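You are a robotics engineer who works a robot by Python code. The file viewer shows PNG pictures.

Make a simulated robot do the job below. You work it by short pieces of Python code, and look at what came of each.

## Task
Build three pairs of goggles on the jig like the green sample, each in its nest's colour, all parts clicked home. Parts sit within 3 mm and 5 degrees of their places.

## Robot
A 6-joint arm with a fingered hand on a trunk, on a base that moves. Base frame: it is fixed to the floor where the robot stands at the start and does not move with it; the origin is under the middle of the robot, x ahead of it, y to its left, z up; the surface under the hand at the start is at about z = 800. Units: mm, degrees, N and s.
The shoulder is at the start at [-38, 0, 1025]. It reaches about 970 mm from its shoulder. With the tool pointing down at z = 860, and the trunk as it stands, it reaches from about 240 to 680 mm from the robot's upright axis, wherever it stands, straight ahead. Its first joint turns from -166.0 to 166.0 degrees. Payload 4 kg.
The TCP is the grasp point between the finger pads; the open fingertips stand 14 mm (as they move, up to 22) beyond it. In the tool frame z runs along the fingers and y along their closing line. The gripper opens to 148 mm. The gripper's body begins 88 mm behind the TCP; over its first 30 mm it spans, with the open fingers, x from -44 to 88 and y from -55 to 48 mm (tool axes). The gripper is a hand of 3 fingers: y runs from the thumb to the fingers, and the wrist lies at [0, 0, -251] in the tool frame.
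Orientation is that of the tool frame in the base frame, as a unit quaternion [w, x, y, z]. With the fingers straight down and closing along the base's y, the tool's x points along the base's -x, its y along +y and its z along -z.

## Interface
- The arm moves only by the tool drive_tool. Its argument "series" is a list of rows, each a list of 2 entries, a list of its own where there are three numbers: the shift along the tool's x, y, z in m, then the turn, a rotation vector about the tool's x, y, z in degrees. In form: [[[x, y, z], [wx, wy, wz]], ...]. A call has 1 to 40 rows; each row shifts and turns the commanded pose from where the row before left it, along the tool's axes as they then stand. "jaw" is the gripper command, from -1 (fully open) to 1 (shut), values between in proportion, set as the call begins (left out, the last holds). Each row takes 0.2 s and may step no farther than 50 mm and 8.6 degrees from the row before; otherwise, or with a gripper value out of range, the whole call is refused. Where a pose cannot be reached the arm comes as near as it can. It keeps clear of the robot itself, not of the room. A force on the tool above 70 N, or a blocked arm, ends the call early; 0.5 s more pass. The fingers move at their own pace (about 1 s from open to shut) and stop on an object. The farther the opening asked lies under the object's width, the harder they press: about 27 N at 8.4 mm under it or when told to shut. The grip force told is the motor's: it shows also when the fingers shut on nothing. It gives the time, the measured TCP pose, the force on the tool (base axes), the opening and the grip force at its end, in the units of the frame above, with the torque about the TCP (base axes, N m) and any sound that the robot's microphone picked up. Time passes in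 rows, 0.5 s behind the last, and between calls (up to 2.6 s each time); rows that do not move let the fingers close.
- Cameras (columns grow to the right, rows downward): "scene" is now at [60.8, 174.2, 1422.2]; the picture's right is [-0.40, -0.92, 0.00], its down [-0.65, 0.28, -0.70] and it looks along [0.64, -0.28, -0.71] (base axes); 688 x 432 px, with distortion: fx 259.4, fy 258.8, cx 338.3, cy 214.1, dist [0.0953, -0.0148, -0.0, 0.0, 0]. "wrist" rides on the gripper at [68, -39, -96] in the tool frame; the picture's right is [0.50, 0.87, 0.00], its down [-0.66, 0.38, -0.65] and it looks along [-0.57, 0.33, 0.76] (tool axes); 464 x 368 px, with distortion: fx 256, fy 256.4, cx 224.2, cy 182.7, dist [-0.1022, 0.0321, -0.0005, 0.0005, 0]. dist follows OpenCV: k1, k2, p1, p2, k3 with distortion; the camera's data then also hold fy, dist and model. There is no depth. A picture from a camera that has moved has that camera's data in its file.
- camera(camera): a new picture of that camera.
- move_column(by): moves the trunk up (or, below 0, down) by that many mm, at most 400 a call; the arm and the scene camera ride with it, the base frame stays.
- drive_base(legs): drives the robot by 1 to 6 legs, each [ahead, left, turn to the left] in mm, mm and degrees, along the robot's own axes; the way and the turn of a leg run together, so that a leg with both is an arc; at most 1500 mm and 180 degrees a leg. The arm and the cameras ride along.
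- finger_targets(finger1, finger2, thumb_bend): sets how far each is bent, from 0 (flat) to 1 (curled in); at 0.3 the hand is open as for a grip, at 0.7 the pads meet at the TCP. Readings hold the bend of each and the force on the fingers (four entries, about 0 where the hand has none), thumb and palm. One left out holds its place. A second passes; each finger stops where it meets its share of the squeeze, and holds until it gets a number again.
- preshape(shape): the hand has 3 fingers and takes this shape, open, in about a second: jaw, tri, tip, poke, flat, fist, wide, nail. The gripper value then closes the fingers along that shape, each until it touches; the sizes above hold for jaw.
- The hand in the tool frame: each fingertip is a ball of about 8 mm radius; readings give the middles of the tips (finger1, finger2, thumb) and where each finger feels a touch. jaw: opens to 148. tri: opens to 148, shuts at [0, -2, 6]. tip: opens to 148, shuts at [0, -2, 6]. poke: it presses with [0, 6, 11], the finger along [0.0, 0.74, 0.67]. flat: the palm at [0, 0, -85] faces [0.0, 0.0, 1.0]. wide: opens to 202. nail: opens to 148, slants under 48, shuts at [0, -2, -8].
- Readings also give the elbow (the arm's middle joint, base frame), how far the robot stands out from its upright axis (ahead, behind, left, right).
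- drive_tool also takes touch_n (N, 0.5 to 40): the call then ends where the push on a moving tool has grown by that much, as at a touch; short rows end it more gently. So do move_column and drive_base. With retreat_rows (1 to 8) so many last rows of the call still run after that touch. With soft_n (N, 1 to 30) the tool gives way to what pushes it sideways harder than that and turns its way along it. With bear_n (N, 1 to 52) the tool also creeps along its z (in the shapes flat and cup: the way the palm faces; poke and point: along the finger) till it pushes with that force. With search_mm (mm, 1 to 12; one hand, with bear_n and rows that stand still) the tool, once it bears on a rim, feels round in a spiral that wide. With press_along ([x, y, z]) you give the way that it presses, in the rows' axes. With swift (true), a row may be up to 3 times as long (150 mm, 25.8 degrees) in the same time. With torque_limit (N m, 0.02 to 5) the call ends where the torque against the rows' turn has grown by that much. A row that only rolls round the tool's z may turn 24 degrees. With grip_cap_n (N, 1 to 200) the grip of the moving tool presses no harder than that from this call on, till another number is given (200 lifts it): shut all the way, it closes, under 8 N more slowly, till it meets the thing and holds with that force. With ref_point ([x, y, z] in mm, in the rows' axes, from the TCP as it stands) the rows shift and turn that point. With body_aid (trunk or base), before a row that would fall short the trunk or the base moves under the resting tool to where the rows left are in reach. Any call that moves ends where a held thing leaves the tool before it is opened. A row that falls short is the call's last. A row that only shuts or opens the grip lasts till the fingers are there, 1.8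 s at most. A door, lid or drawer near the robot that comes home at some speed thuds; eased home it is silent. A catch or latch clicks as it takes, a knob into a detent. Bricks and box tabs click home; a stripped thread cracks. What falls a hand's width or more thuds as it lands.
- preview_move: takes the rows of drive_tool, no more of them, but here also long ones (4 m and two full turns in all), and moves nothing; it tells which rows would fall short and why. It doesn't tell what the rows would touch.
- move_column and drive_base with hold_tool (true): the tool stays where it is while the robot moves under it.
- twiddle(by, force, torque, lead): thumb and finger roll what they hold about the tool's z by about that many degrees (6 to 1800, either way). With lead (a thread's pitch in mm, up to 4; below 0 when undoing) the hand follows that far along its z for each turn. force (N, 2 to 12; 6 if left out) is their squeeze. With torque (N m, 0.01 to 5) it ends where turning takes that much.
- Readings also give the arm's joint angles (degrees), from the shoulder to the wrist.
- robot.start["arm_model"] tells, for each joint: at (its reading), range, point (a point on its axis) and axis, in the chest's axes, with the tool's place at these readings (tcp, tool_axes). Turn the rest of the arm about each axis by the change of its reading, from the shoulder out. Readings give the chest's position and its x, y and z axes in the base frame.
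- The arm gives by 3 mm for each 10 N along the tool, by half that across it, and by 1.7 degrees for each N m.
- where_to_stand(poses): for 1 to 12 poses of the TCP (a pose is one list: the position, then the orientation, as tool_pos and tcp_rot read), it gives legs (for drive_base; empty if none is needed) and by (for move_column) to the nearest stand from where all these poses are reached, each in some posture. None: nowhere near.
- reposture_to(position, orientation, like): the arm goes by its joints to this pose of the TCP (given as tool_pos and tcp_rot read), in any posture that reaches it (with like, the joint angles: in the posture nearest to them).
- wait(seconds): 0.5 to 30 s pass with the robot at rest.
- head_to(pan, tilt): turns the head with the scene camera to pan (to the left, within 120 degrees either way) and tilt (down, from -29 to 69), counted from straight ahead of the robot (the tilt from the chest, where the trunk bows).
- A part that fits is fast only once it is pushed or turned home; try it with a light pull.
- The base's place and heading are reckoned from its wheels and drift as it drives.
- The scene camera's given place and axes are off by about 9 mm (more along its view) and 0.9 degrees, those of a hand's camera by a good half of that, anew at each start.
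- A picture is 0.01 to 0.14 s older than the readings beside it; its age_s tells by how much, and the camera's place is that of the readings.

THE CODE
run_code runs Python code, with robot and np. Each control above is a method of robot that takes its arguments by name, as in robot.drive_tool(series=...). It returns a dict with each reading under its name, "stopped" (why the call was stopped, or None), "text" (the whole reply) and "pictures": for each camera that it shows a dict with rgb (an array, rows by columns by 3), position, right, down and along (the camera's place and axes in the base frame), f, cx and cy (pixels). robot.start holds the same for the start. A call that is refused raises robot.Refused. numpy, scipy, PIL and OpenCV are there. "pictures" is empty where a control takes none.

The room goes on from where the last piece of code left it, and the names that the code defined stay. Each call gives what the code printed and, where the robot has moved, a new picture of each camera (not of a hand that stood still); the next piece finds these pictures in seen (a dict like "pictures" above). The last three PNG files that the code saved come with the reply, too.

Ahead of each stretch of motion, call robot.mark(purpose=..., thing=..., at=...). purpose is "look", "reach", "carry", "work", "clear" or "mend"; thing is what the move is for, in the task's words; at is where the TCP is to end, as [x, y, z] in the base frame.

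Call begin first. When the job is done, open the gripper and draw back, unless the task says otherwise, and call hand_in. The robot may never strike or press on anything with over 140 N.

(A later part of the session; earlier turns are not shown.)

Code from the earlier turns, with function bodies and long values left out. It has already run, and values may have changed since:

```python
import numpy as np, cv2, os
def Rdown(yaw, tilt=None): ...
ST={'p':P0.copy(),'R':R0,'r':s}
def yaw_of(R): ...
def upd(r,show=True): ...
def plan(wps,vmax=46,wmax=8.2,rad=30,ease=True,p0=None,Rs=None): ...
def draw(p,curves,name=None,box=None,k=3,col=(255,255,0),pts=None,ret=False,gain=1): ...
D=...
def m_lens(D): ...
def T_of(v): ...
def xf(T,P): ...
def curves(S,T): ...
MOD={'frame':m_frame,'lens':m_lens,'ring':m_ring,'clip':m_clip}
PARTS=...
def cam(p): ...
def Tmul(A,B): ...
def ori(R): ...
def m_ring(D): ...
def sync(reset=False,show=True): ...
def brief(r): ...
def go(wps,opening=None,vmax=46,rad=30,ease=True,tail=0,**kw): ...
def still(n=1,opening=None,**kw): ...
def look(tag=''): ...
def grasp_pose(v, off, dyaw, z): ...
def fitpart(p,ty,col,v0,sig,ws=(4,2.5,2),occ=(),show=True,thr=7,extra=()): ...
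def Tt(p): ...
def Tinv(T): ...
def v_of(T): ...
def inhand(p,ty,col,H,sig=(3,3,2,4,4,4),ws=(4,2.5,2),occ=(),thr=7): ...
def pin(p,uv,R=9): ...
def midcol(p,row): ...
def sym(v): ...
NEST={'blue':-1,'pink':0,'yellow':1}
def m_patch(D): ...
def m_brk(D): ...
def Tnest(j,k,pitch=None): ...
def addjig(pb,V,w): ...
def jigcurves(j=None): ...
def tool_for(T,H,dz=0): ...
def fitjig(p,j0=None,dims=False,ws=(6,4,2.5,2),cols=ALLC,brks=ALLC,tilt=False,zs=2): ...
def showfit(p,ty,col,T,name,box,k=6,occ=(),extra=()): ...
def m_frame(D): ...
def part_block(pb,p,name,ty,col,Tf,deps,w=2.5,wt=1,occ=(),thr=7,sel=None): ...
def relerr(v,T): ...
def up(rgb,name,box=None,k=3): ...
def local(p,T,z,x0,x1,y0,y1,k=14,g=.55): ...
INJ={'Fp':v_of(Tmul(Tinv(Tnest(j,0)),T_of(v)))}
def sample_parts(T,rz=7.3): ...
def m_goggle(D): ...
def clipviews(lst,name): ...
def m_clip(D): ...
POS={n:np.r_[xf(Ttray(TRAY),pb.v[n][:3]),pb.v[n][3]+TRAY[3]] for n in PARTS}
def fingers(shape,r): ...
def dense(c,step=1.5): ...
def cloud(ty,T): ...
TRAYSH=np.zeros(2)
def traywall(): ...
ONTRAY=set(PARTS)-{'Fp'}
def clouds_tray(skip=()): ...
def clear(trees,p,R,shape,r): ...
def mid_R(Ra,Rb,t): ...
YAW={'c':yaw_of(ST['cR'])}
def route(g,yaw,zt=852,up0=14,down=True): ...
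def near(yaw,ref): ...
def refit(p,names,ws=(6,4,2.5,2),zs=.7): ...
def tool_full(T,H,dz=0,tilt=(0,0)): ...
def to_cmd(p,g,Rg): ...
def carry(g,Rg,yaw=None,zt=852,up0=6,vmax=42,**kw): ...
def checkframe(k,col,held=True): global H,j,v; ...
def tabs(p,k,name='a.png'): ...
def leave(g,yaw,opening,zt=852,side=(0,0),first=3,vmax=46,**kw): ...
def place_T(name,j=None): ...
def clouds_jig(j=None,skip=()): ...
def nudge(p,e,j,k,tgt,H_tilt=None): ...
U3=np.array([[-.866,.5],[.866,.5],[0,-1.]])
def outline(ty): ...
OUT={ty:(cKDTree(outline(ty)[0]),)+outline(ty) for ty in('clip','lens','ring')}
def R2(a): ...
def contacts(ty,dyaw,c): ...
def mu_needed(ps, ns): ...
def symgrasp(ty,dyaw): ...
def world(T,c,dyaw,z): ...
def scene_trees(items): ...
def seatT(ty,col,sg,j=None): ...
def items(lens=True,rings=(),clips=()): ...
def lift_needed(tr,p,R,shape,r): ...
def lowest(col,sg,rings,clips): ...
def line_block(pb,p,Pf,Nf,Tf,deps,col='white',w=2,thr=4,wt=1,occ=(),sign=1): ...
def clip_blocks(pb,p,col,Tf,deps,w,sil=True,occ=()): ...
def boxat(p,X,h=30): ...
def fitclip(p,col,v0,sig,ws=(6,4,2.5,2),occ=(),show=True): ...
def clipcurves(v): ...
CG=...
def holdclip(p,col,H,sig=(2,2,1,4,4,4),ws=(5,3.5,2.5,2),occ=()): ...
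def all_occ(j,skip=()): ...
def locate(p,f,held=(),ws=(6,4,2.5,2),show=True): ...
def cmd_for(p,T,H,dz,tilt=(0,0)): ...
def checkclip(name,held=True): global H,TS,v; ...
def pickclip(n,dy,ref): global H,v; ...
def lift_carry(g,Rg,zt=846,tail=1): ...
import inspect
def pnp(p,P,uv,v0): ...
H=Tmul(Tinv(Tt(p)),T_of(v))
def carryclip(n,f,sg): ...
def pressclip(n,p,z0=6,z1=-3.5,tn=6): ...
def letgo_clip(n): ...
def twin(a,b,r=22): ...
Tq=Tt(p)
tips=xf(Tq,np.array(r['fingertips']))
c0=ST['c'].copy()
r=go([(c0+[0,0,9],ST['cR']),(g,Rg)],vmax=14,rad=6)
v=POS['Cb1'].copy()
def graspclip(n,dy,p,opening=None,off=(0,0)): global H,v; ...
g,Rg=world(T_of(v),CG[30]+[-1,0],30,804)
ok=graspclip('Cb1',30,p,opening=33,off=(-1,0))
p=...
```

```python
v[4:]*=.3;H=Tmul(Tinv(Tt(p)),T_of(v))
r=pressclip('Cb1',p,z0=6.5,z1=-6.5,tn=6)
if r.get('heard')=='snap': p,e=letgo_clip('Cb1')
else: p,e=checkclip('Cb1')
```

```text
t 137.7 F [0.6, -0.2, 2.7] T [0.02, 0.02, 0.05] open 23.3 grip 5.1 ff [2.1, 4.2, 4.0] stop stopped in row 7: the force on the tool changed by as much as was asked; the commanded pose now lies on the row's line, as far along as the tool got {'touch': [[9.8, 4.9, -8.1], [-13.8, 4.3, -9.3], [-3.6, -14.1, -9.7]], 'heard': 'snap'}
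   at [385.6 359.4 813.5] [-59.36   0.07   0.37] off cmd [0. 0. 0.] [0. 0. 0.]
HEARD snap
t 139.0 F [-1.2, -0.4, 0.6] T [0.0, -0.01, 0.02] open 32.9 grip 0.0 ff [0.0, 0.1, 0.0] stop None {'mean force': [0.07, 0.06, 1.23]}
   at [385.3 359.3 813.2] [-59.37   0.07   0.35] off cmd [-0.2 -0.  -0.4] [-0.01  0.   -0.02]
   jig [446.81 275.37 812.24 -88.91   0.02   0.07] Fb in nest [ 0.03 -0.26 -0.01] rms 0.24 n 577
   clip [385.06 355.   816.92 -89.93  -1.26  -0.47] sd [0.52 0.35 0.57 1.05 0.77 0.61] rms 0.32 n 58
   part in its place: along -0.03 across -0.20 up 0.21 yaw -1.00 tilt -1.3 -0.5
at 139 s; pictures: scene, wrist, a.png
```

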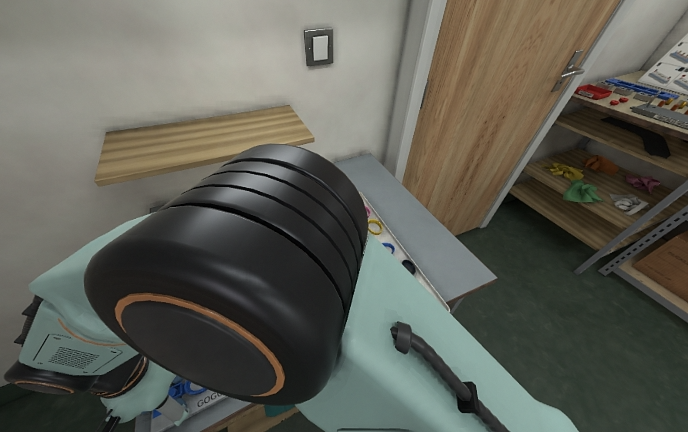

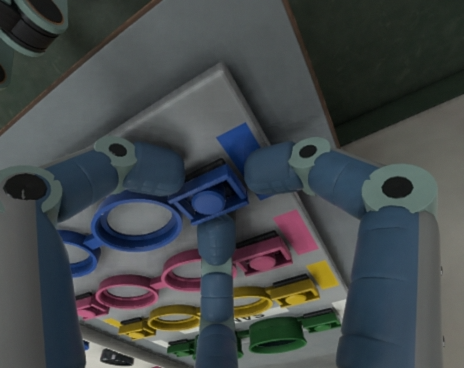

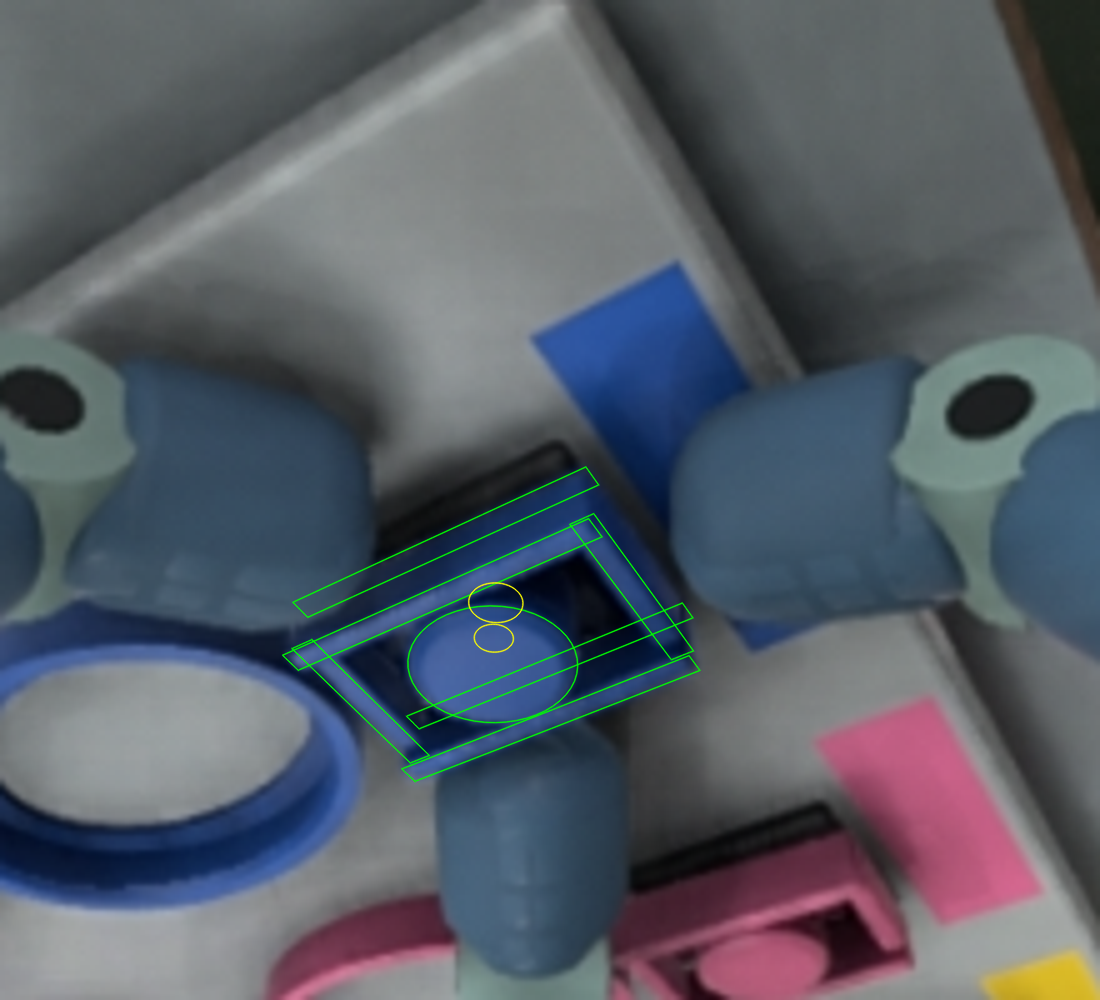

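```python
POS['Cb2']=np.array([332.3,-176.3,804,-71.])
def thumb_on(xy,yaw,z,r=24.5):
    R=Rdown(yaw);return np.r_[xy,z]-R.apply([0,-r,0]),R
g,Rg=thumb_on(POS['Cb2'][:2],-25,811.3);print(g,clear(clouds_tray(['Cb2']),g,Rg,'nail',25))
robot.mark(purpose='reach',thing='blue clip',at=list(g))
r=leave(g+[0,0,22],near(-25,-25),34,zt=848)
p=look();POS['Cb2']=fitclip(p,'blue',POS['Cb2'],[4,4,.7,4],ws=(8,5,3,2))
draw(cam(p),clipcurves(POS['Cb2']),'b.png',box=(100,60,320,260),k=4,col=(0,255,0),gain=1.3)
```

```text
[ 342.65414741 -154.09545922  811.3       ] [(11.1, 'wall', 0), (37.0, 'L6', 1), (83.5, 'B2', 1)]
t 142.7 F [0.2, -0.2, 0.0] T [0.01, -0.03, 0.0] open 33.9 grip 0.0 ff [0.0, 0.1, 0.0] stop None 
   at [ 343.3 -153.3  833.1] [-24.99   0.13   0.12] off cmd [ 0.7  0.7 -0.2] [0.01 0.13 0.12]
   clip [ 331.77 -174.35  803.05  -71.52] sd [0.21 0.08 0.35 0.43] rms 0.37 n 59
at 143 s; pictures: scene, wrist, b.png
```

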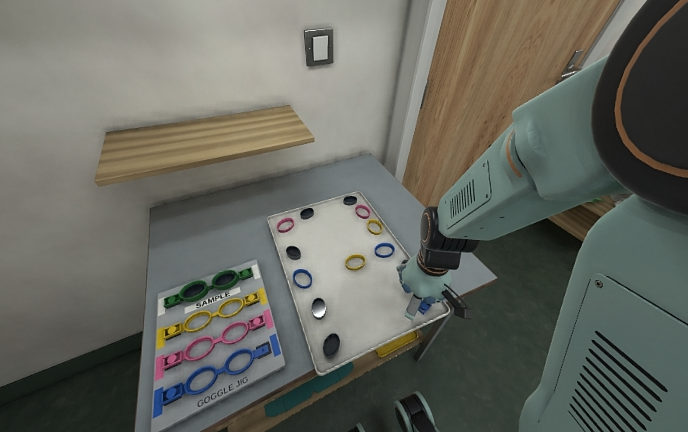

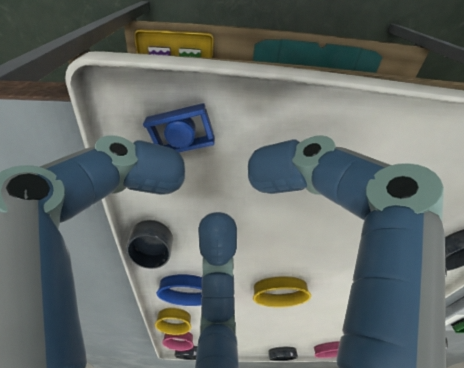

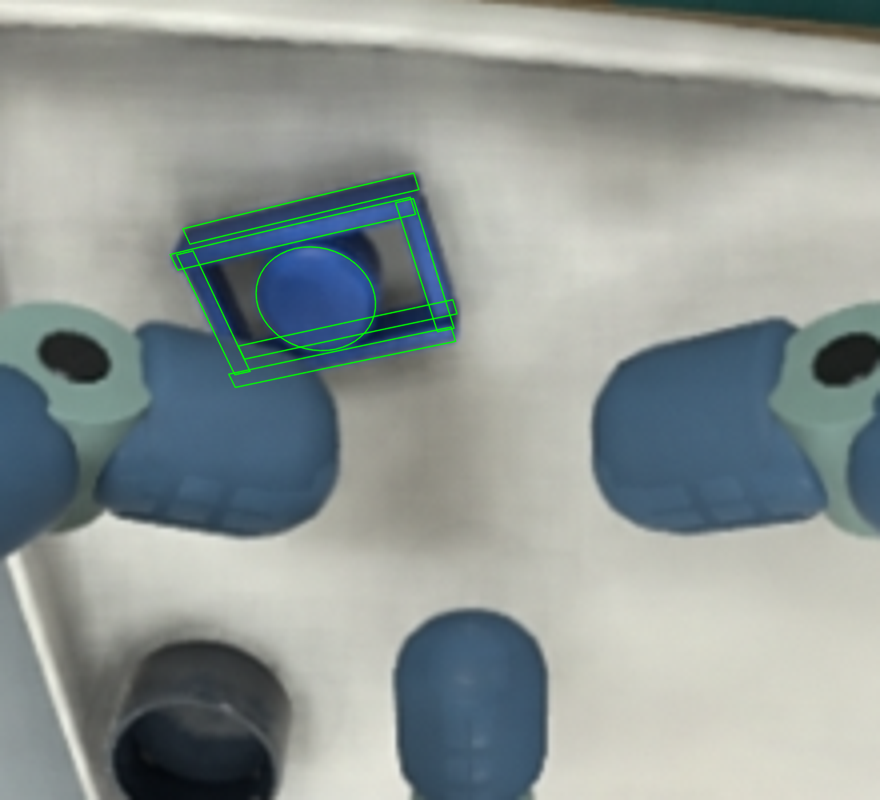

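```python
robot.mark(purpose='work',thing='blue clip',at=[366,-126,810])
g0,R0_=to_cmd(p,*thumb_on(POS['Cb2'][:2],-25,808.9));g1,R1_=to_cmd(p,*thumb_on([361,-149],-15,808.9))
tgt=np.array([361,-149,804,-66.]);g2,R2_=to_cmd(p,*world(T_of(tgt),CG[90],90,824))
rows=plan([(g0+[0,0,6],R0_),(g0,R0_)],vmax=10,rad=2,p0=ST['c'],Rs=ST['cR'])+plan([(g1,R1_)],vmax=10,p0=g0,Rs=R0_)+plan([(g1+[0,0,9],R1_),(g2,R2_)],vmax=16,rad=4,p0=g1,Rs=R1_)
r=robot.drive_tool(series=rows);upd(r,False);brief(r);ST['c'],ST['cR']=g2,R2_;YAW['c']=yaw_of(R2_);sync(bool(r['stopped']))
p=look();v=fitclip(p,'blue',tgt,[5,5,.7,8],ws=(10,7,4,2));POS['Cb2']=v
draw(cam(p),clipcurves(v),'b.png',box=(100,60,320,260),k=4,col=(0,255,0),gain=1.3)
g,Rg=world(T_of(v),CG[90],90,804);print(clear(clouds_tray(['Cb2']),g,Rg,'nail',25.5))
```

```text
t 146.6 F [-0.1, 0.2, -0.2] T [0.0, -0.01, 0.03] open 33.9 grip 0.0 ff [0.0, 0.0, 0.0] stop None 
   at [ 362.9 -152.1  824.4] [24.17  0.2  -0.05] off cmd [ 1.6 -0.1  0.2] [ 0.18  0.2  -0.05]
   clip [ 361.3  -149.1   803.36  -62.39] sd [0.16 0.2  0.33 0.44] rms 0.44 n 75
[(6.9, 'wall', 0), (15.8, 'L6', 2), (83.1, 'Y1', 1)]
at 147 s; pictures: scene, wrist, b.png
```

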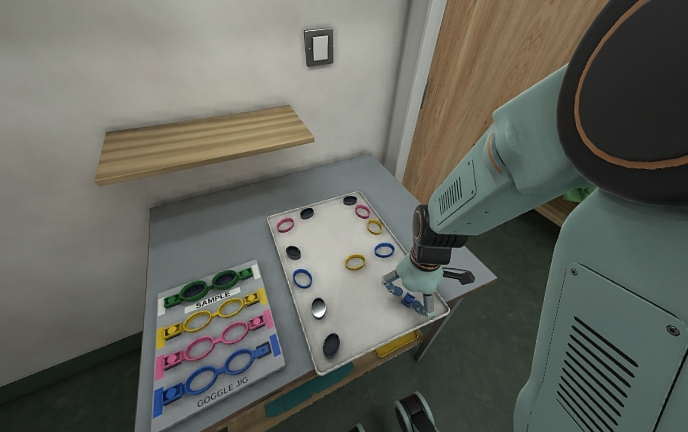

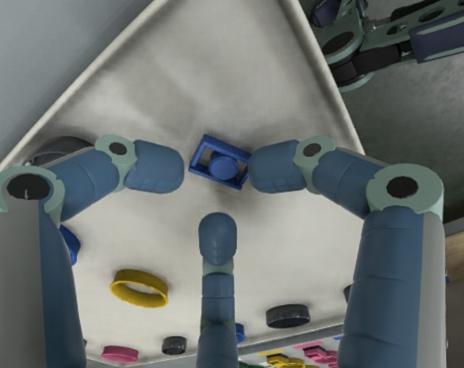

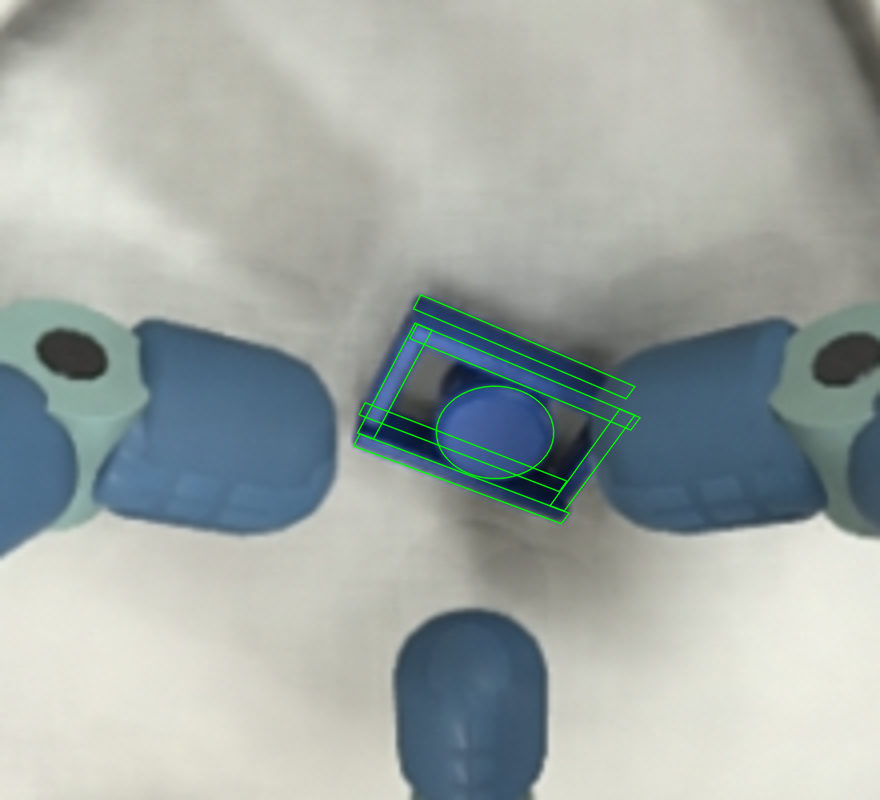

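```python
robot.mark(purpose='reach',thing='blue clip',at=[362,-151,803])
ok=graspclip('Cb2',90,p);print(ok)
if ok: p,e=carryclip('Cb2','Fb',1)
```

```text
t 147.8 F [-0.1, 0.5, 2.2] T [-0.04, 0.01, 0.02] open 34.1 grip 0.1 ff [0.5, 0.1, 1.0] stop None {'touch': [[15.8, 12.6, 0.1], None, [0.0, -25.0, 0.2]]}
   at [ 361.8 -152.3  803. ] [27.75  0.16 -0.14] off cmd [ 0.9 -1.1 -0.2] [ 0.32  0.16 -0.14]
   clip [ 360.54 -150.44  803.3   -62.93] sd [0.15 0.25 0.29 0.58] rms 0.31 n 65
[ 0.24278742  2.26669946 -0.35406622]
t 148.9 F [0.2, -0.1, 2.3] T [-0.02, 0.01, 0.02] open 24.6 grip 5.4 ff [5.0, 4.7, 1.8] stop None {'mean force': [-0.32, 0.5, 2.47], 'touch': [[12.6, 10.3, -3.4], [-11.9, 10.2, -3.3], [0.2, -14.0, -7.2]]}
   at [ 362.3 -150.6  803.1] [27.7   0.07  0.07] off cmd [0. 0. 0.] [0. 0. 0.]
   clip [ 361.28 -147.14  804.18  -64.26    0.02    0.27] sd [0.23 0.34 0.37 0.7  0.42 0.39] rms 0.31 n 55
   in hand [-0.7   3.57 -1.05] angles [-91.96  -0.08   0.25]
True
t 151.9 F [0.7, 0.1, 0.0] T [0.01, -0.01, 0.0] open 23.8 grip 5.1 ff [3.8, 3.7, 1.2] stop None {'touch': [[9.9, 11.1, -3.8], [-11.4, 9.5, -4.3], [0.7, -12.8, -6.2]]}
   at [388.7 189.1 823.2] [ 2.83  0.14 -0.43] off cmd [ 0.7  0.1 -1.3] [-0.16  0.06 -0.18]
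   jig [446.76 274.57 811.36 -88.78   0.12  -0.02] Fb in nest [-0.17 -0.28 -0.01] rms 0.26 n 565
   clip [388.86 192.57 824.33 -87.89  -0.63   1.39] sd [0.31 0.19 0.32 0.85 0.64 0.58] rms 0.24 n 48
   in hand [-0.31  3.47 -1.12] angles [-90.73  -0.76   1.83]
   part in its place: along 0.13 across 0.47 up 8.67 yaw 0.89 tilt -0.8 1.4
at 152 s; pictures: scene, wrist, c.png, a.png
```

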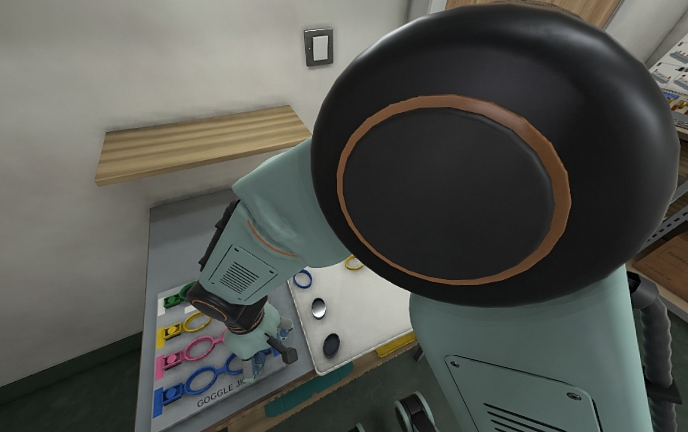

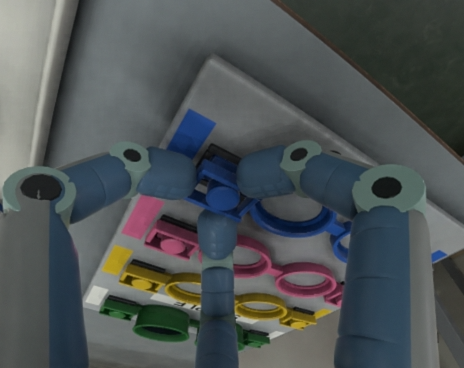

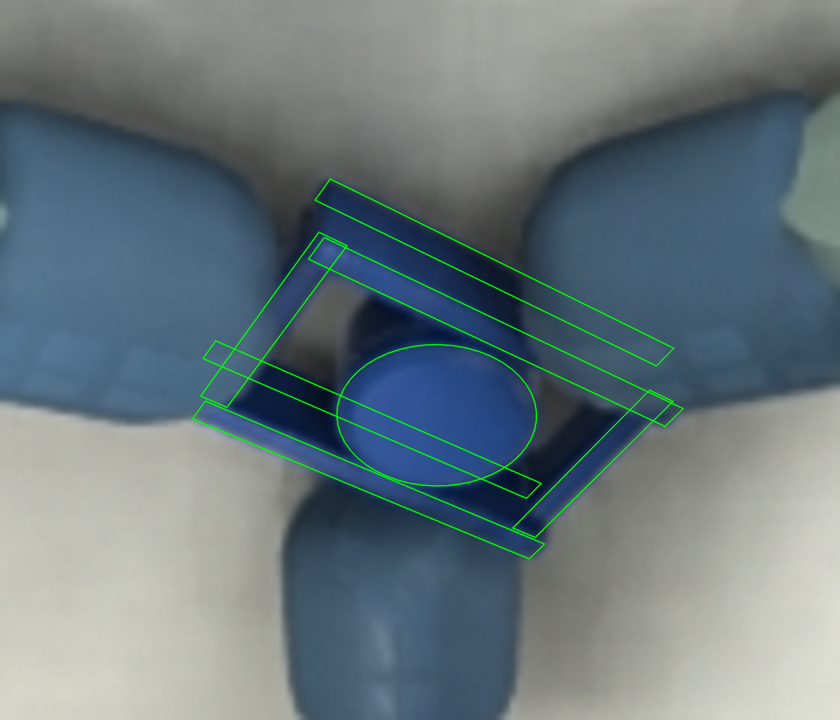

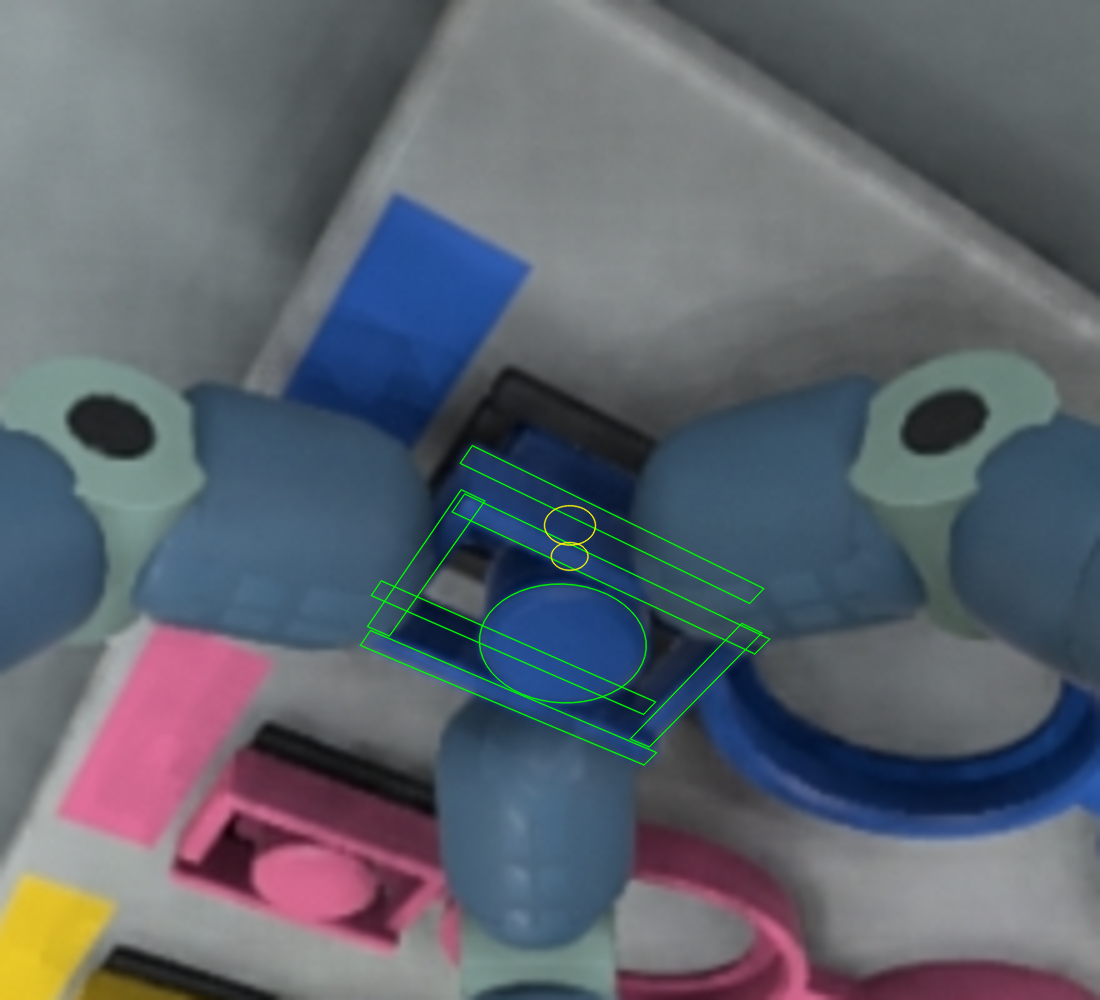

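```python
v[4:]*=.3;H=Tmul(Tinv(Tt(p)),T_of(v))
r=pressclip('Cb2',p,z0=6,z1=-6.5,tn=6)
if r.get('heard')=='snap': p,e=letgo_clip('Cb2')
else: p,e=checkclip('Cb2')
```

```text
t 153.8 F [1.0, 0.5, 1.9] T [0.03, 0.0, -0.01] open 23.9 grip 5.2 ff [3.2, 4.0, 1.3] stop stopped in row 7: the force on the tool changed by as much as was asked; the commanded pose now lies on the row's line, as far along as the tool got {'touch': [[10.3, 8.9, -9.0], [-10.8, 9.9, -8.8], [0.0, -12.5, -7.4]], 'heard': 'snap'}
   at [387.7 188.6 814.3] [ 2.31  0.39 -0.53] off cmd [0. 0. 0.] [0. 0. 0.]
HEARD snap
t 155.1 F [-0.3, 0.5, -0.6] T [-0.03, -0.04, 0.01] open 33.5 grip 0.0 ff [0.1, 0.1, 0.1] stop None {'mean force': [0.5, 0.26, 0.97]}
   at [387.2 188.3 814. ] [ 2.32  0.39 -0.54] off cmd [-0.5 -0.3 -0.3] [ 0.01  0.   -0.01]
   jig [446.11 274.94 812.68 -88.79  -0.     0.04] Fb in nest [ 0.03 -0.24 -0.07] rms 0.26 n 574
   clip [387.44 192.4  817.43 -88.27  -1.11   0.35] sd [0.38 0.21 0.38 0.78 0.7  0.54] rms 0.20 n 65
   part in its place: along 0.46 across -0.30 up 0.41 yaw 0.58 tilt -1.1 0.3
at 155 s; pictures: scene, wrist, a.png
```

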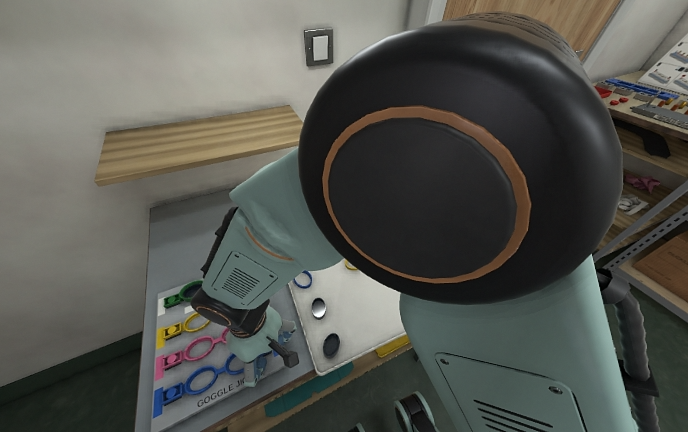

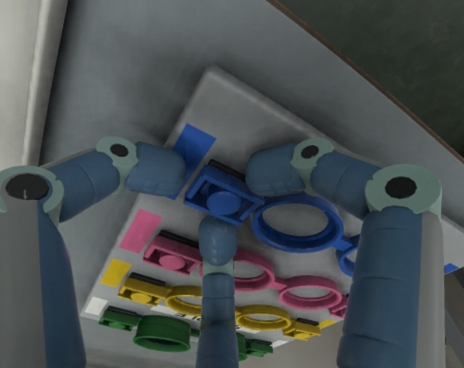

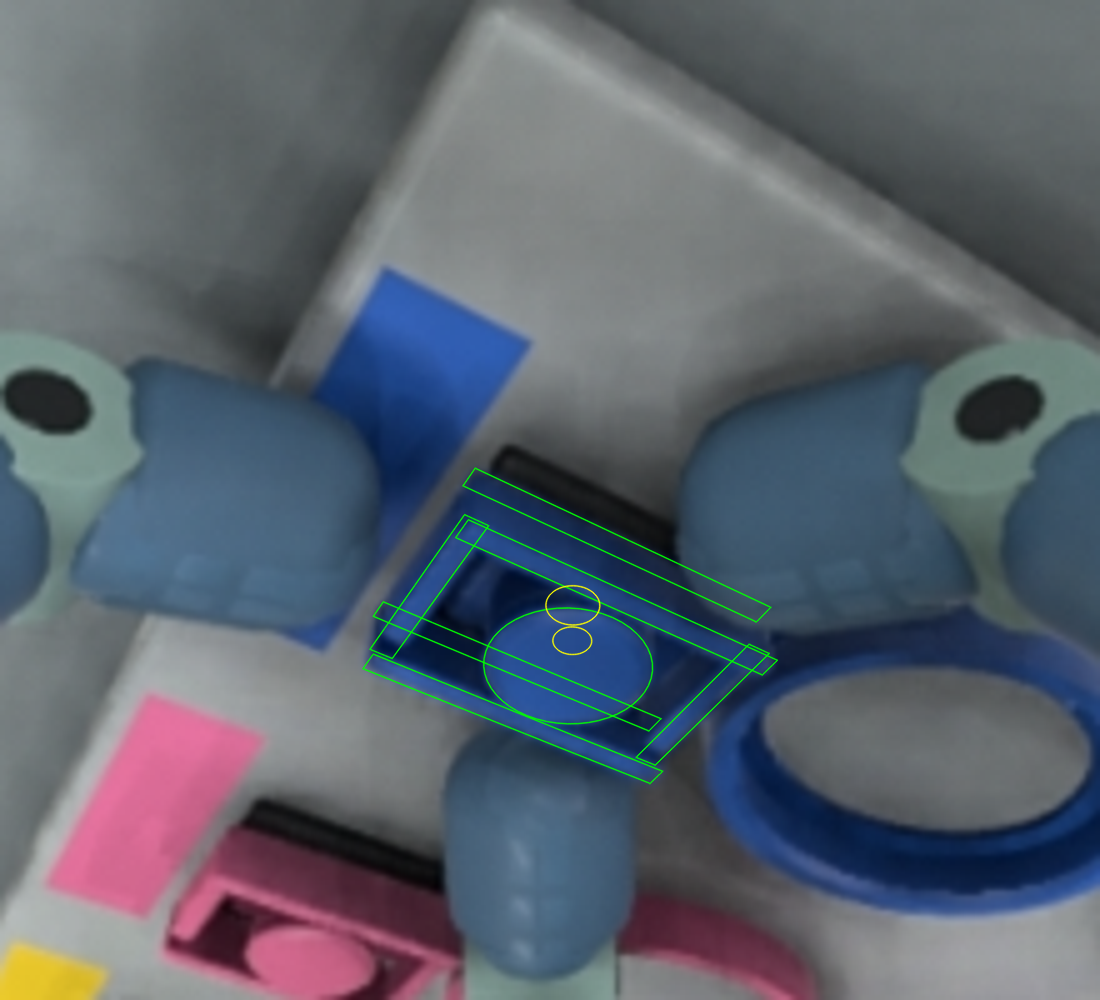

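```python
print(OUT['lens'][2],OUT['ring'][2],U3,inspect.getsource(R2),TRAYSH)
print(ONTRAY)
ONTRAY.add('P1') if 'P1' not in ONTRAY and 'P1' not in INJ else None
ONTRAY.add('Cy2') if False else None
SGR={}
for ty in('lens','ring'):
    for d in(0,60,120,180,-60,-120):
        c,k=symgrasp(ty,d);SGR[ty,d]=(c,k[0][0]);print(ty,d,c.round(1),k[0].round(1))
def pregrasp(n,d,skip=(),zc=11.5,maxoff=4,devs=(0,)):
    ty=PARTS[n][0];tr=clouds_tray([n]+list(skip));T=T_of(POS[n]);best=None;tree,P,rho=OUT[ty];c0,r0=SGR[ty,d]
    for dev in devs:
      for ox in np.arange(-maxoff,maxoff+.1,1):
        for oy in np.arange(-maxoff,maxoff+.1,1):
            if np.hypot(ox,oy)>maxoff+.1: continue
            c=c0+[ox,oy];U=U3@R2(d+dev).T
            for r in r0+np.arange(1.5,7,1.):
                gap=(tree.query(c+r*U)[0]-rho).min()
                if gap<.5: continue
                g,R=world(T,c,d+dev,804+zc+6);cl=clear(tr,g,R,'jaw',r)[0]
                sc=min(gap,cl[0]+.7,3.5)-.08*np.hypot(ox,oy)-.03*abs(dev)-.01*r
                if best is None or sc>best[0]: best=(sc,round(gap,1),cl,c.round(1),round(r,1),dev,round(yaw_of(R)))
                if gap>3.5: break
    return best
for n in['L1','L2','L3','L4','L5','L6']:
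    for d in(0,60,120,180,-60,-120):
        b=pregrasp(n,d)
        if b[0]>0: print(n,d,b[1:])
```

```text
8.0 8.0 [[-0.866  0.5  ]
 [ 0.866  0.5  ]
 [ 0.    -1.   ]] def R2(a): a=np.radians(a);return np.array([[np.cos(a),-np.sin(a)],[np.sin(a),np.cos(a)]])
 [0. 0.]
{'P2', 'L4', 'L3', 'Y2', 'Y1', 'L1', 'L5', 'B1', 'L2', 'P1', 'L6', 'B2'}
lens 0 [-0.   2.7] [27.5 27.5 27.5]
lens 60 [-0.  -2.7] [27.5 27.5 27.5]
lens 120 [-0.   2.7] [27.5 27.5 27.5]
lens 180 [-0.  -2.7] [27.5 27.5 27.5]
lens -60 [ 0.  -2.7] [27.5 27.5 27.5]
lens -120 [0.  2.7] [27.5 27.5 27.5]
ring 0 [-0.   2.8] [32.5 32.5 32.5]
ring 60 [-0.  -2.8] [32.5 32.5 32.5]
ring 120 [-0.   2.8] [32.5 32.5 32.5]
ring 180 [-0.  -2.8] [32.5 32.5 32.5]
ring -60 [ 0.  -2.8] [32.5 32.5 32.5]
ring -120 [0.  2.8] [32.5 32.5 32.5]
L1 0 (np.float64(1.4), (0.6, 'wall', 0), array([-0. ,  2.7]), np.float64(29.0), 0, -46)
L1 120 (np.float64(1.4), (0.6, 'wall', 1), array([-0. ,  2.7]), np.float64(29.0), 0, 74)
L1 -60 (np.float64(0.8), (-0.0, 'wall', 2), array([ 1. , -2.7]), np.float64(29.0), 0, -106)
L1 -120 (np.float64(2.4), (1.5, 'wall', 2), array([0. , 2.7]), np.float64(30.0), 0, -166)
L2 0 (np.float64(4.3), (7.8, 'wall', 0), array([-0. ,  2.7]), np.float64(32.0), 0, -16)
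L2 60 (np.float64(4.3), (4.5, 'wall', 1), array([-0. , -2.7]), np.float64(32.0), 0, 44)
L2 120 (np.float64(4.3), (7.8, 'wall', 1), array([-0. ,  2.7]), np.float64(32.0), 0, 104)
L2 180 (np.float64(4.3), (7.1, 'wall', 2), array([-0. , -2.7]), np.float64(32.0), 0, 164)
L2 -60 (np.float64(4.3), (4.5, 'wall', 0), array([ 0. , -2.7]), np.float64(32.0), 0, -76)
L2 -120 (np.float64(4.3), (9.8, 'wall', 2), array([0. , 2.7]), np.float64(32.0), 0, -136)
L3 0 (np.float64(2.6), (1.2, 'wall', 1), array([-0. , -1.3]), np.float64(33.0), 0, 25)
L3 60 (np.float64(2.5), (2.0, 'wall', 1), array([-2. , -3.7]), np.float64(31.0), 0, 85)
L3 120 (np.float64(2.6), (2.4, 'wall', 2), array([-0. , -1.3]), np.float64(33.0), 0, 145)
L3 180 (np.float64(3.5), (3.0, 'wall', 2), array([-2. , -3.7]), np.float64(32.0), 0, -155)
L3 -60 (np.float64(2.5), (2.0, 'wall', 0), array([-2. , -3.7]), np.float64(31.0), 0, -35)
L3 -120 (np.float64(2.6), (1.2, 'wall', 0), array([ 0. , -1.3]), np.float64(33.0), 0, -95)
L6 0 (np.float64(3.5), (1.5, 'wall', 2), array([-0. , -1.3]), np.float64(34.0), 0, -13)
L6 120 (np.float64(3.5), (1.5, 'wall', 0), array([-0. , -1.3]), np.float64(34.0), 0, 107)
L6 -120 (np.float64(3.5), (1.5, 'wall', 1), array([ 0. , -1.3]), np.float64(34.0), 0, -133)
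at 155 s; pictures: none, as the robot has not moved
```

```python
tr=scene_trees(items(True,(),[(c,s_) for c in NEST for s_ in(-1,1)]))
for col,sg in[('pink',1),('yellow',1),('blue',1)]:
    t2={k:t for k,t in tr.items() if k not in('l%s%d'%(col[0],sg),'F'+col[0])}
    for d in(0,60):
        g,R=world(seatT('lens',col,sg),SGR['lens',d][0],d,812.1+1.8+12+6);print(col,d,clear(t2,g,R,'jaw',27.5)[:2],clear(t2,g,R,'jaw',31)[:2])
g,Rg=world(T_of(POS['L2']),SGR['lens',0][0],0,852)
robot.mark(purpose='reach',thing='lens',at=[g[0],g[1],821])
r=leave(g,near(yaw_of(Rg),0),34,zt=852)
r=robot.preshape(shape='jaw');upd(r,False);brief(r);sync()
p=look();v=fitpart(p,'lens','dark',POS['L2'],[4,4,.7,4],ws=(8,5,3,2))
draw(cam(p),curves(m_lens(D),T_of(v)),'a.png',box=(130,40,330,220),k=5,col=(0,255,0),gain=1.3)
```

```text
pink 0 [(0.6, 'cp1', 1), (5.7, 'lb1', 2)] [(0.2, 'cp1', 1), (3.0, 'lb1', 2)]
pink 60 [(0.6, 'cp1', 2), (2.3, 'ly1', 1)] [(0.2, 'cp1', 2), (0.4, 'ly1', 1)]
yellow 0 [(0.6, 'cy1', 1), (6.3, 'lp1', 2)] [(0.2, 'cy1', 1), (3.5, 'lp1', 2)]
yellow 60 [(0.6, 'cy1', 2), (4.7, 'sample', 1)] [(0.2, 'cy1', 2), (2.9, 'sample', 1)]
blue 0 [(0.6, 'cb1', 1), (11.8, 'lb-1', 0)] [(0.2, 'cb1', 1), (11.0, 'lb-1', 0)]
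blue 60 [(0.6, 'cb1', 2), (1.9, 'lp1', 1)] [(-0.1, 'lp1', 1), (0.2, 'cb1', 2)]
t 157.2 F [0.5, -0.1, 0.6] T [-0.02, 0.01, -0.04] open 33.7 grip 0.1 ff [0.1, 0.0, 0.1] stop None 
   at [423.2  56.9 851.4] [-16.27  -0.39  -0.23] off cmd [-2.3 -2.3 -0.6] [-0.35 -0.39 -0.23]
t 158.1 F [0.0, -1.1, 0.0] T [0.02, -0.01, -0.04] open 144.9 grip 0.0 ff [0.0, 0.0, 0.0] stop None 
   at [423.2  57.1 851.4] [-16.26  -0.37  -0.33] off cmd [-2.2 -2.2 -0.6] [-0.34 -0.37 -0.33]
   fit lens [424.52  55.71 803.41 -15.72] sd [0.16 0.06 0.25 0.51] rms 0.12 n 51
at 158 s; pictures: scene, wrist, a.png
```

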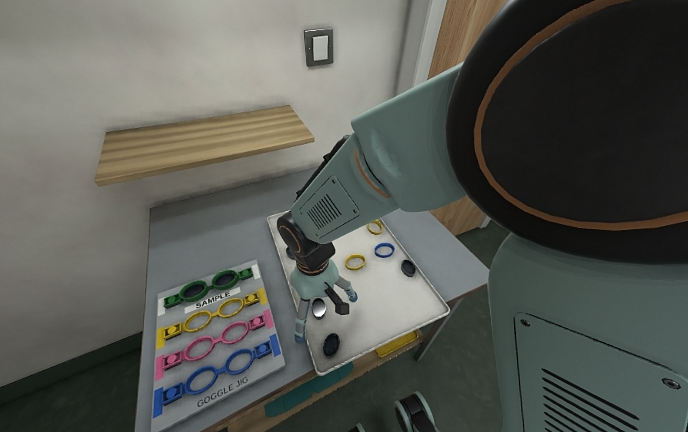

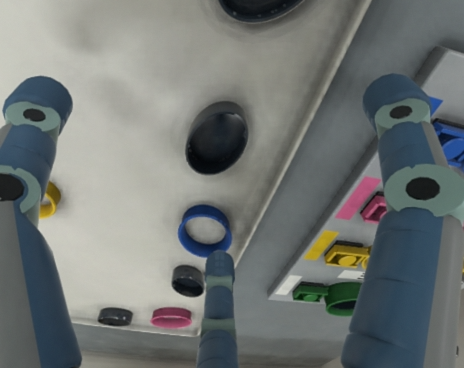

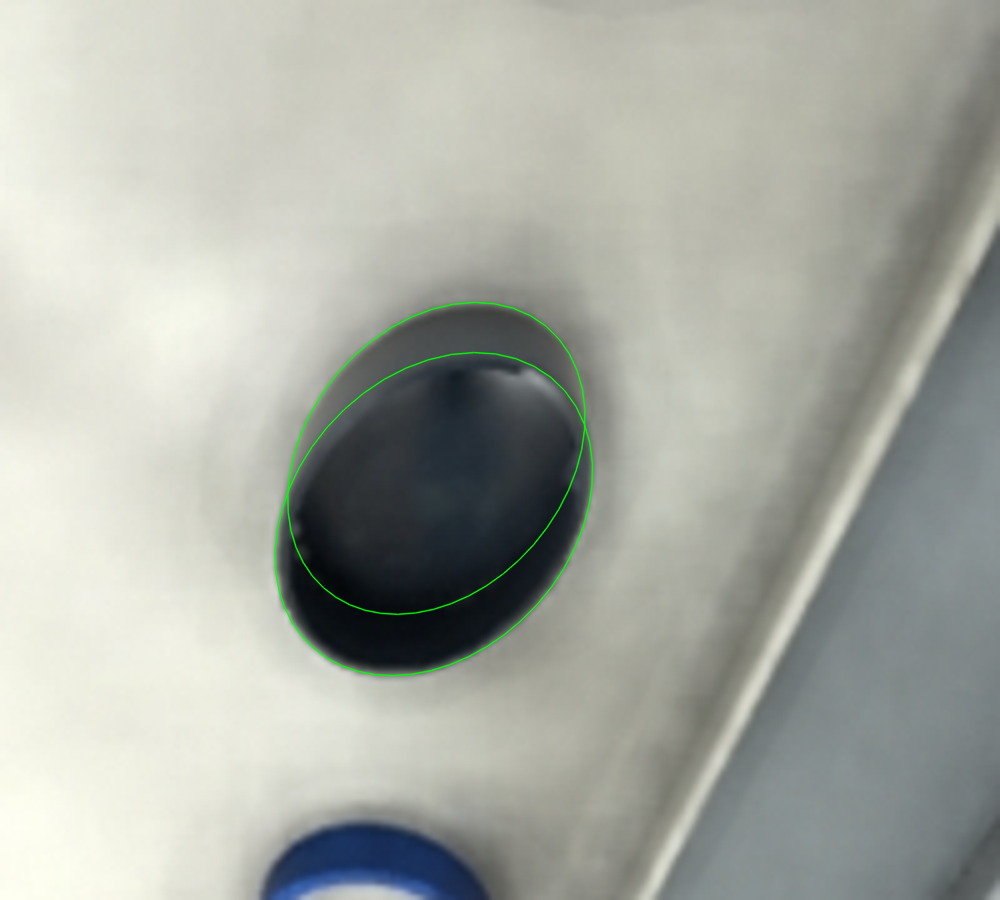

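```python
def pcurves(ty,v): return curves(MOD[ty](D),T_of(v))
def grasp(n,d,p,c=None,r0=None,zc=11.8,cap=8,opening='auto',z0=None,vmax=8):
    global H,v
    ty,col=PARTS[n][:2];c=SGR[ty,d][0] if c is None else np.array(c,float);r0=SGR[ty,d][1]+4 if r0 is None else r0
    g,Rg=to_cmd(p,*world(T_of(v),c,d,v[2]+zc+6))
    r=go([(g+[0,0,14.5 if z0 is None else z0],Rg),(g,Rg)],vmax=vmax,rad=3,opening=2*(r0-8) if opening=='auto' else opening)
    if r['stopped'] or max(r['finger forces'][:3]+r['finger forces'][4:5])>2.5: print('contact on the way down');return False
    p=look();v=fitpart(p,ty,col,v,[3,3,.7,3]);H=Tmul(Tinv(Tt(p)),T_of(v));print('   before',H[0].round(1))
    r=still(1,opening=0,grip_cap_n=cap)
    p=look();H,v=inhand(p,ty,col,Tmul(Tinv(Tt(p)),T_of(v)),(3,3,.7,5,.7,.7),ws=(6,4,2.5,2))
    draw(cam(p),pcurves(ty,v),'c.png',(120,90,320,270),5,(0,255,0),gain=1.3);print('   tips',r['fingertips'])
    return r['finger_force']>2 and abs(r['opening']-2*(SGR[ty,d][1]-8))<8
ok=grasp('L2',0,p,vmax=7);print(ok)
```

```text
t 159.7 F [-2.7, 2.9, 16.5] T [0.72, 0.7, 0.04] open 75.5 grip 0.0 ff [16.4, 0.1, 0.1] stop None {'touch': [[47.8, 31.8, 13.8], None, None]}
   at [424.8  60.8 828.6] [-15.53  -1.01   0.95] off cmd [-2.7  0.3  6.8] [-0.15 -1.01  0.95]
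contact on the way down
False
at 160 s; pictures: scene, wrist
```

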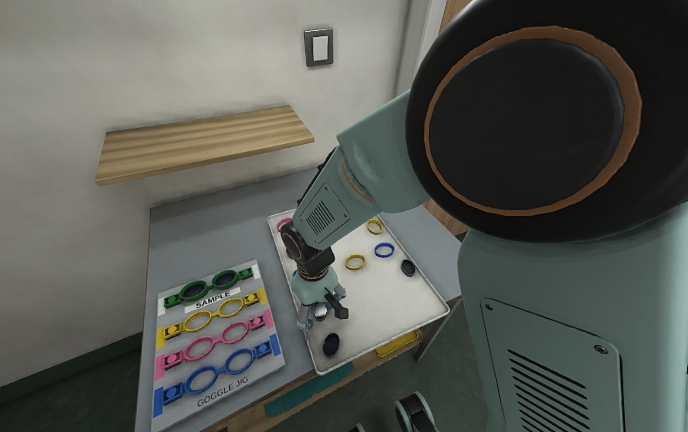

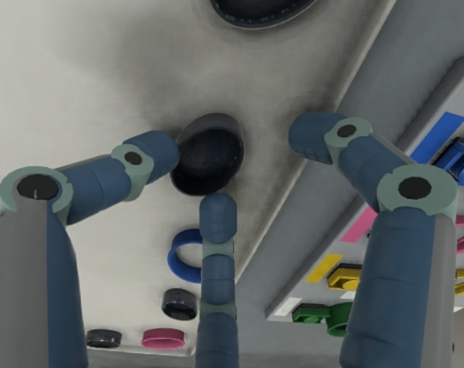

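```python
print(ST['r']['fingertips'],ST['r']['bend'])
robot.mark(purpose='mend',thing='lens',at=[425,60,836])
r=go([(ST['c']+[0,0,14],ST['cR'])],vmax=9,tail=1)
print(r['fingertips'])
p=look();v=fitpart(p,'lens','dark',POS['L2'],[4,4,.7,4],ws=(8,5,3,2))
cs=pcurves('lens',v)
for n in ONTRAY: cs+=[(c,(255,255,0)) for c in pcurves(PARTS[n][0],POS[n])]
draw(cam(p),cs,'a.png',k=2,col=(0,255,0),gain=1.3)
```

```text
[[47.5, 27.8, 5.0], [-29.8, 17.1, 5.9], [0.3, -46.4, 6.4]] [0.44, 0.55, 0.49]
t 161.5 F [0.3, 0.4, 0.3] T [-0.02, 0.02, 0.03] open 57.7 grip 18.5 ff [0.1, 0.1, 0.1] stop stopped in row 4: the held thing left the tool; the commanded pose is now the measured one 
   at [425.5  60.9 832.8] [-15.61  -0.03  -0.35] off cmd [0. 0. 0.] [0. 0. 0.]
[[25.4, 15.0, 5.6], [-25.3, 13.2, 5.3], [0.3, -41.8, 5.9]]
   fit lens [420.72  60.48 803.45 -16.18] sd [0.15 0.06 0.27 0.63] rms 0.15 n 32
at 162 s; pictures: scene, wrist, a.png
```

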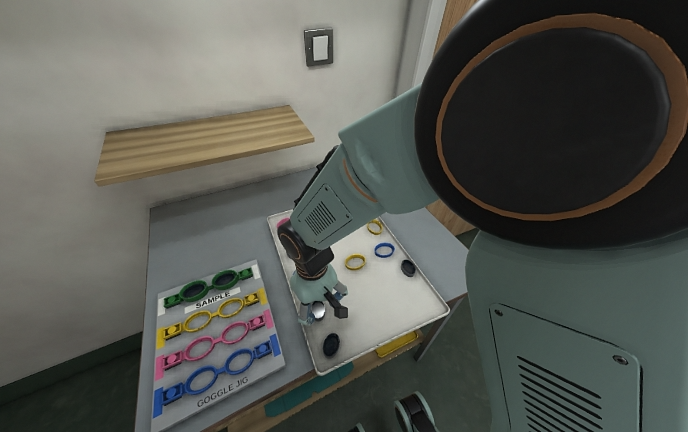

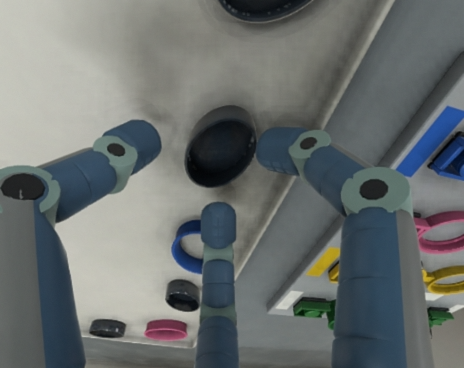

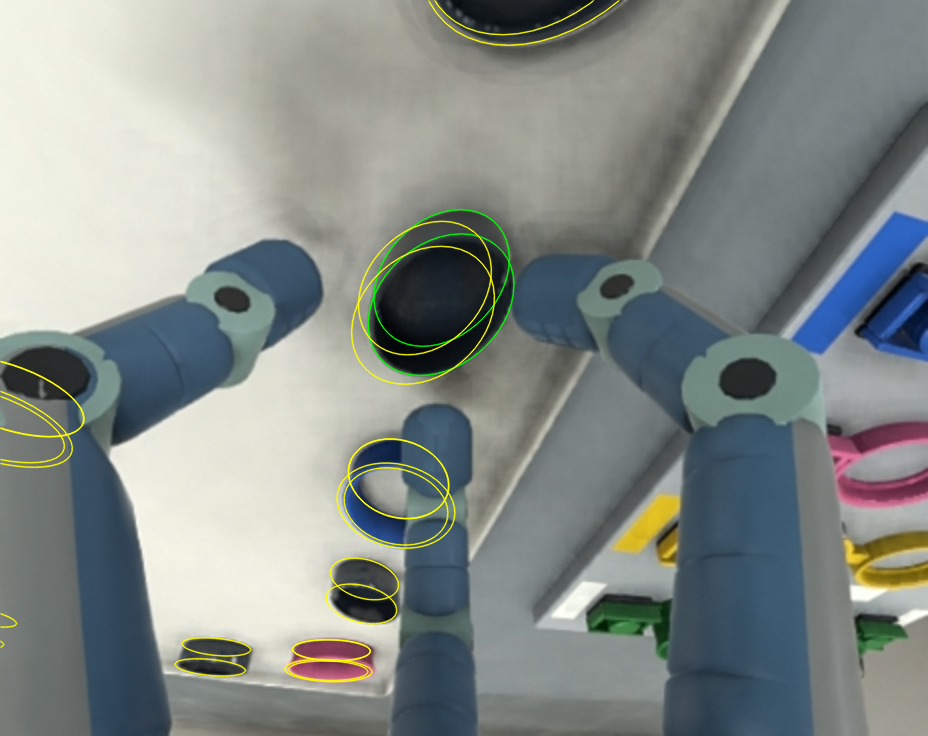

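```python
POS['L2']=v.copy()
robot.mark(purpose='reach',thing='lens',at=[421,63,821])
g,Rg=to_cmd(p,*world(T_of(v),SGR['lens',0][0],0,v[2]+30.5))
r=go([(g,Rg)],opening=49,vmax=3,grip_cap_n=200,tail=1);print(r['fingertips'])
p=look();v=fitpart(p,'lens','dark',v,[3,3,.7,3])
draw(cam(p),pcurves('lens',v),'a.png',box=(110,60,330,260),k=4,col=(0,255,0),gain=1.3)
```

```text
t 162.7 F [0.3, 0.1, 0.0] T [0.0, -0.01, -0.02] open 50.1 grip 0.1 ff [0.0, 0.0, 0.0] stop None 
   at [421.6  62.3 835. ] [-16.22   0.02  -0.4 ] off cmd [ 0.1 -0.8  1. ] [-0.04  0.02 -0.4 ]
[[28.6, 15.8, 5.8], [-28.7, 15.8, 6.1], [0.0, -32.7, 4.9]]
   fit lens [421.44  59.87 803.69 -15.82] sd [0.15 0.06 0.21 0.48] rms 0.24 n 46
at 163 s; pictures: scene, wrist, a.png
```

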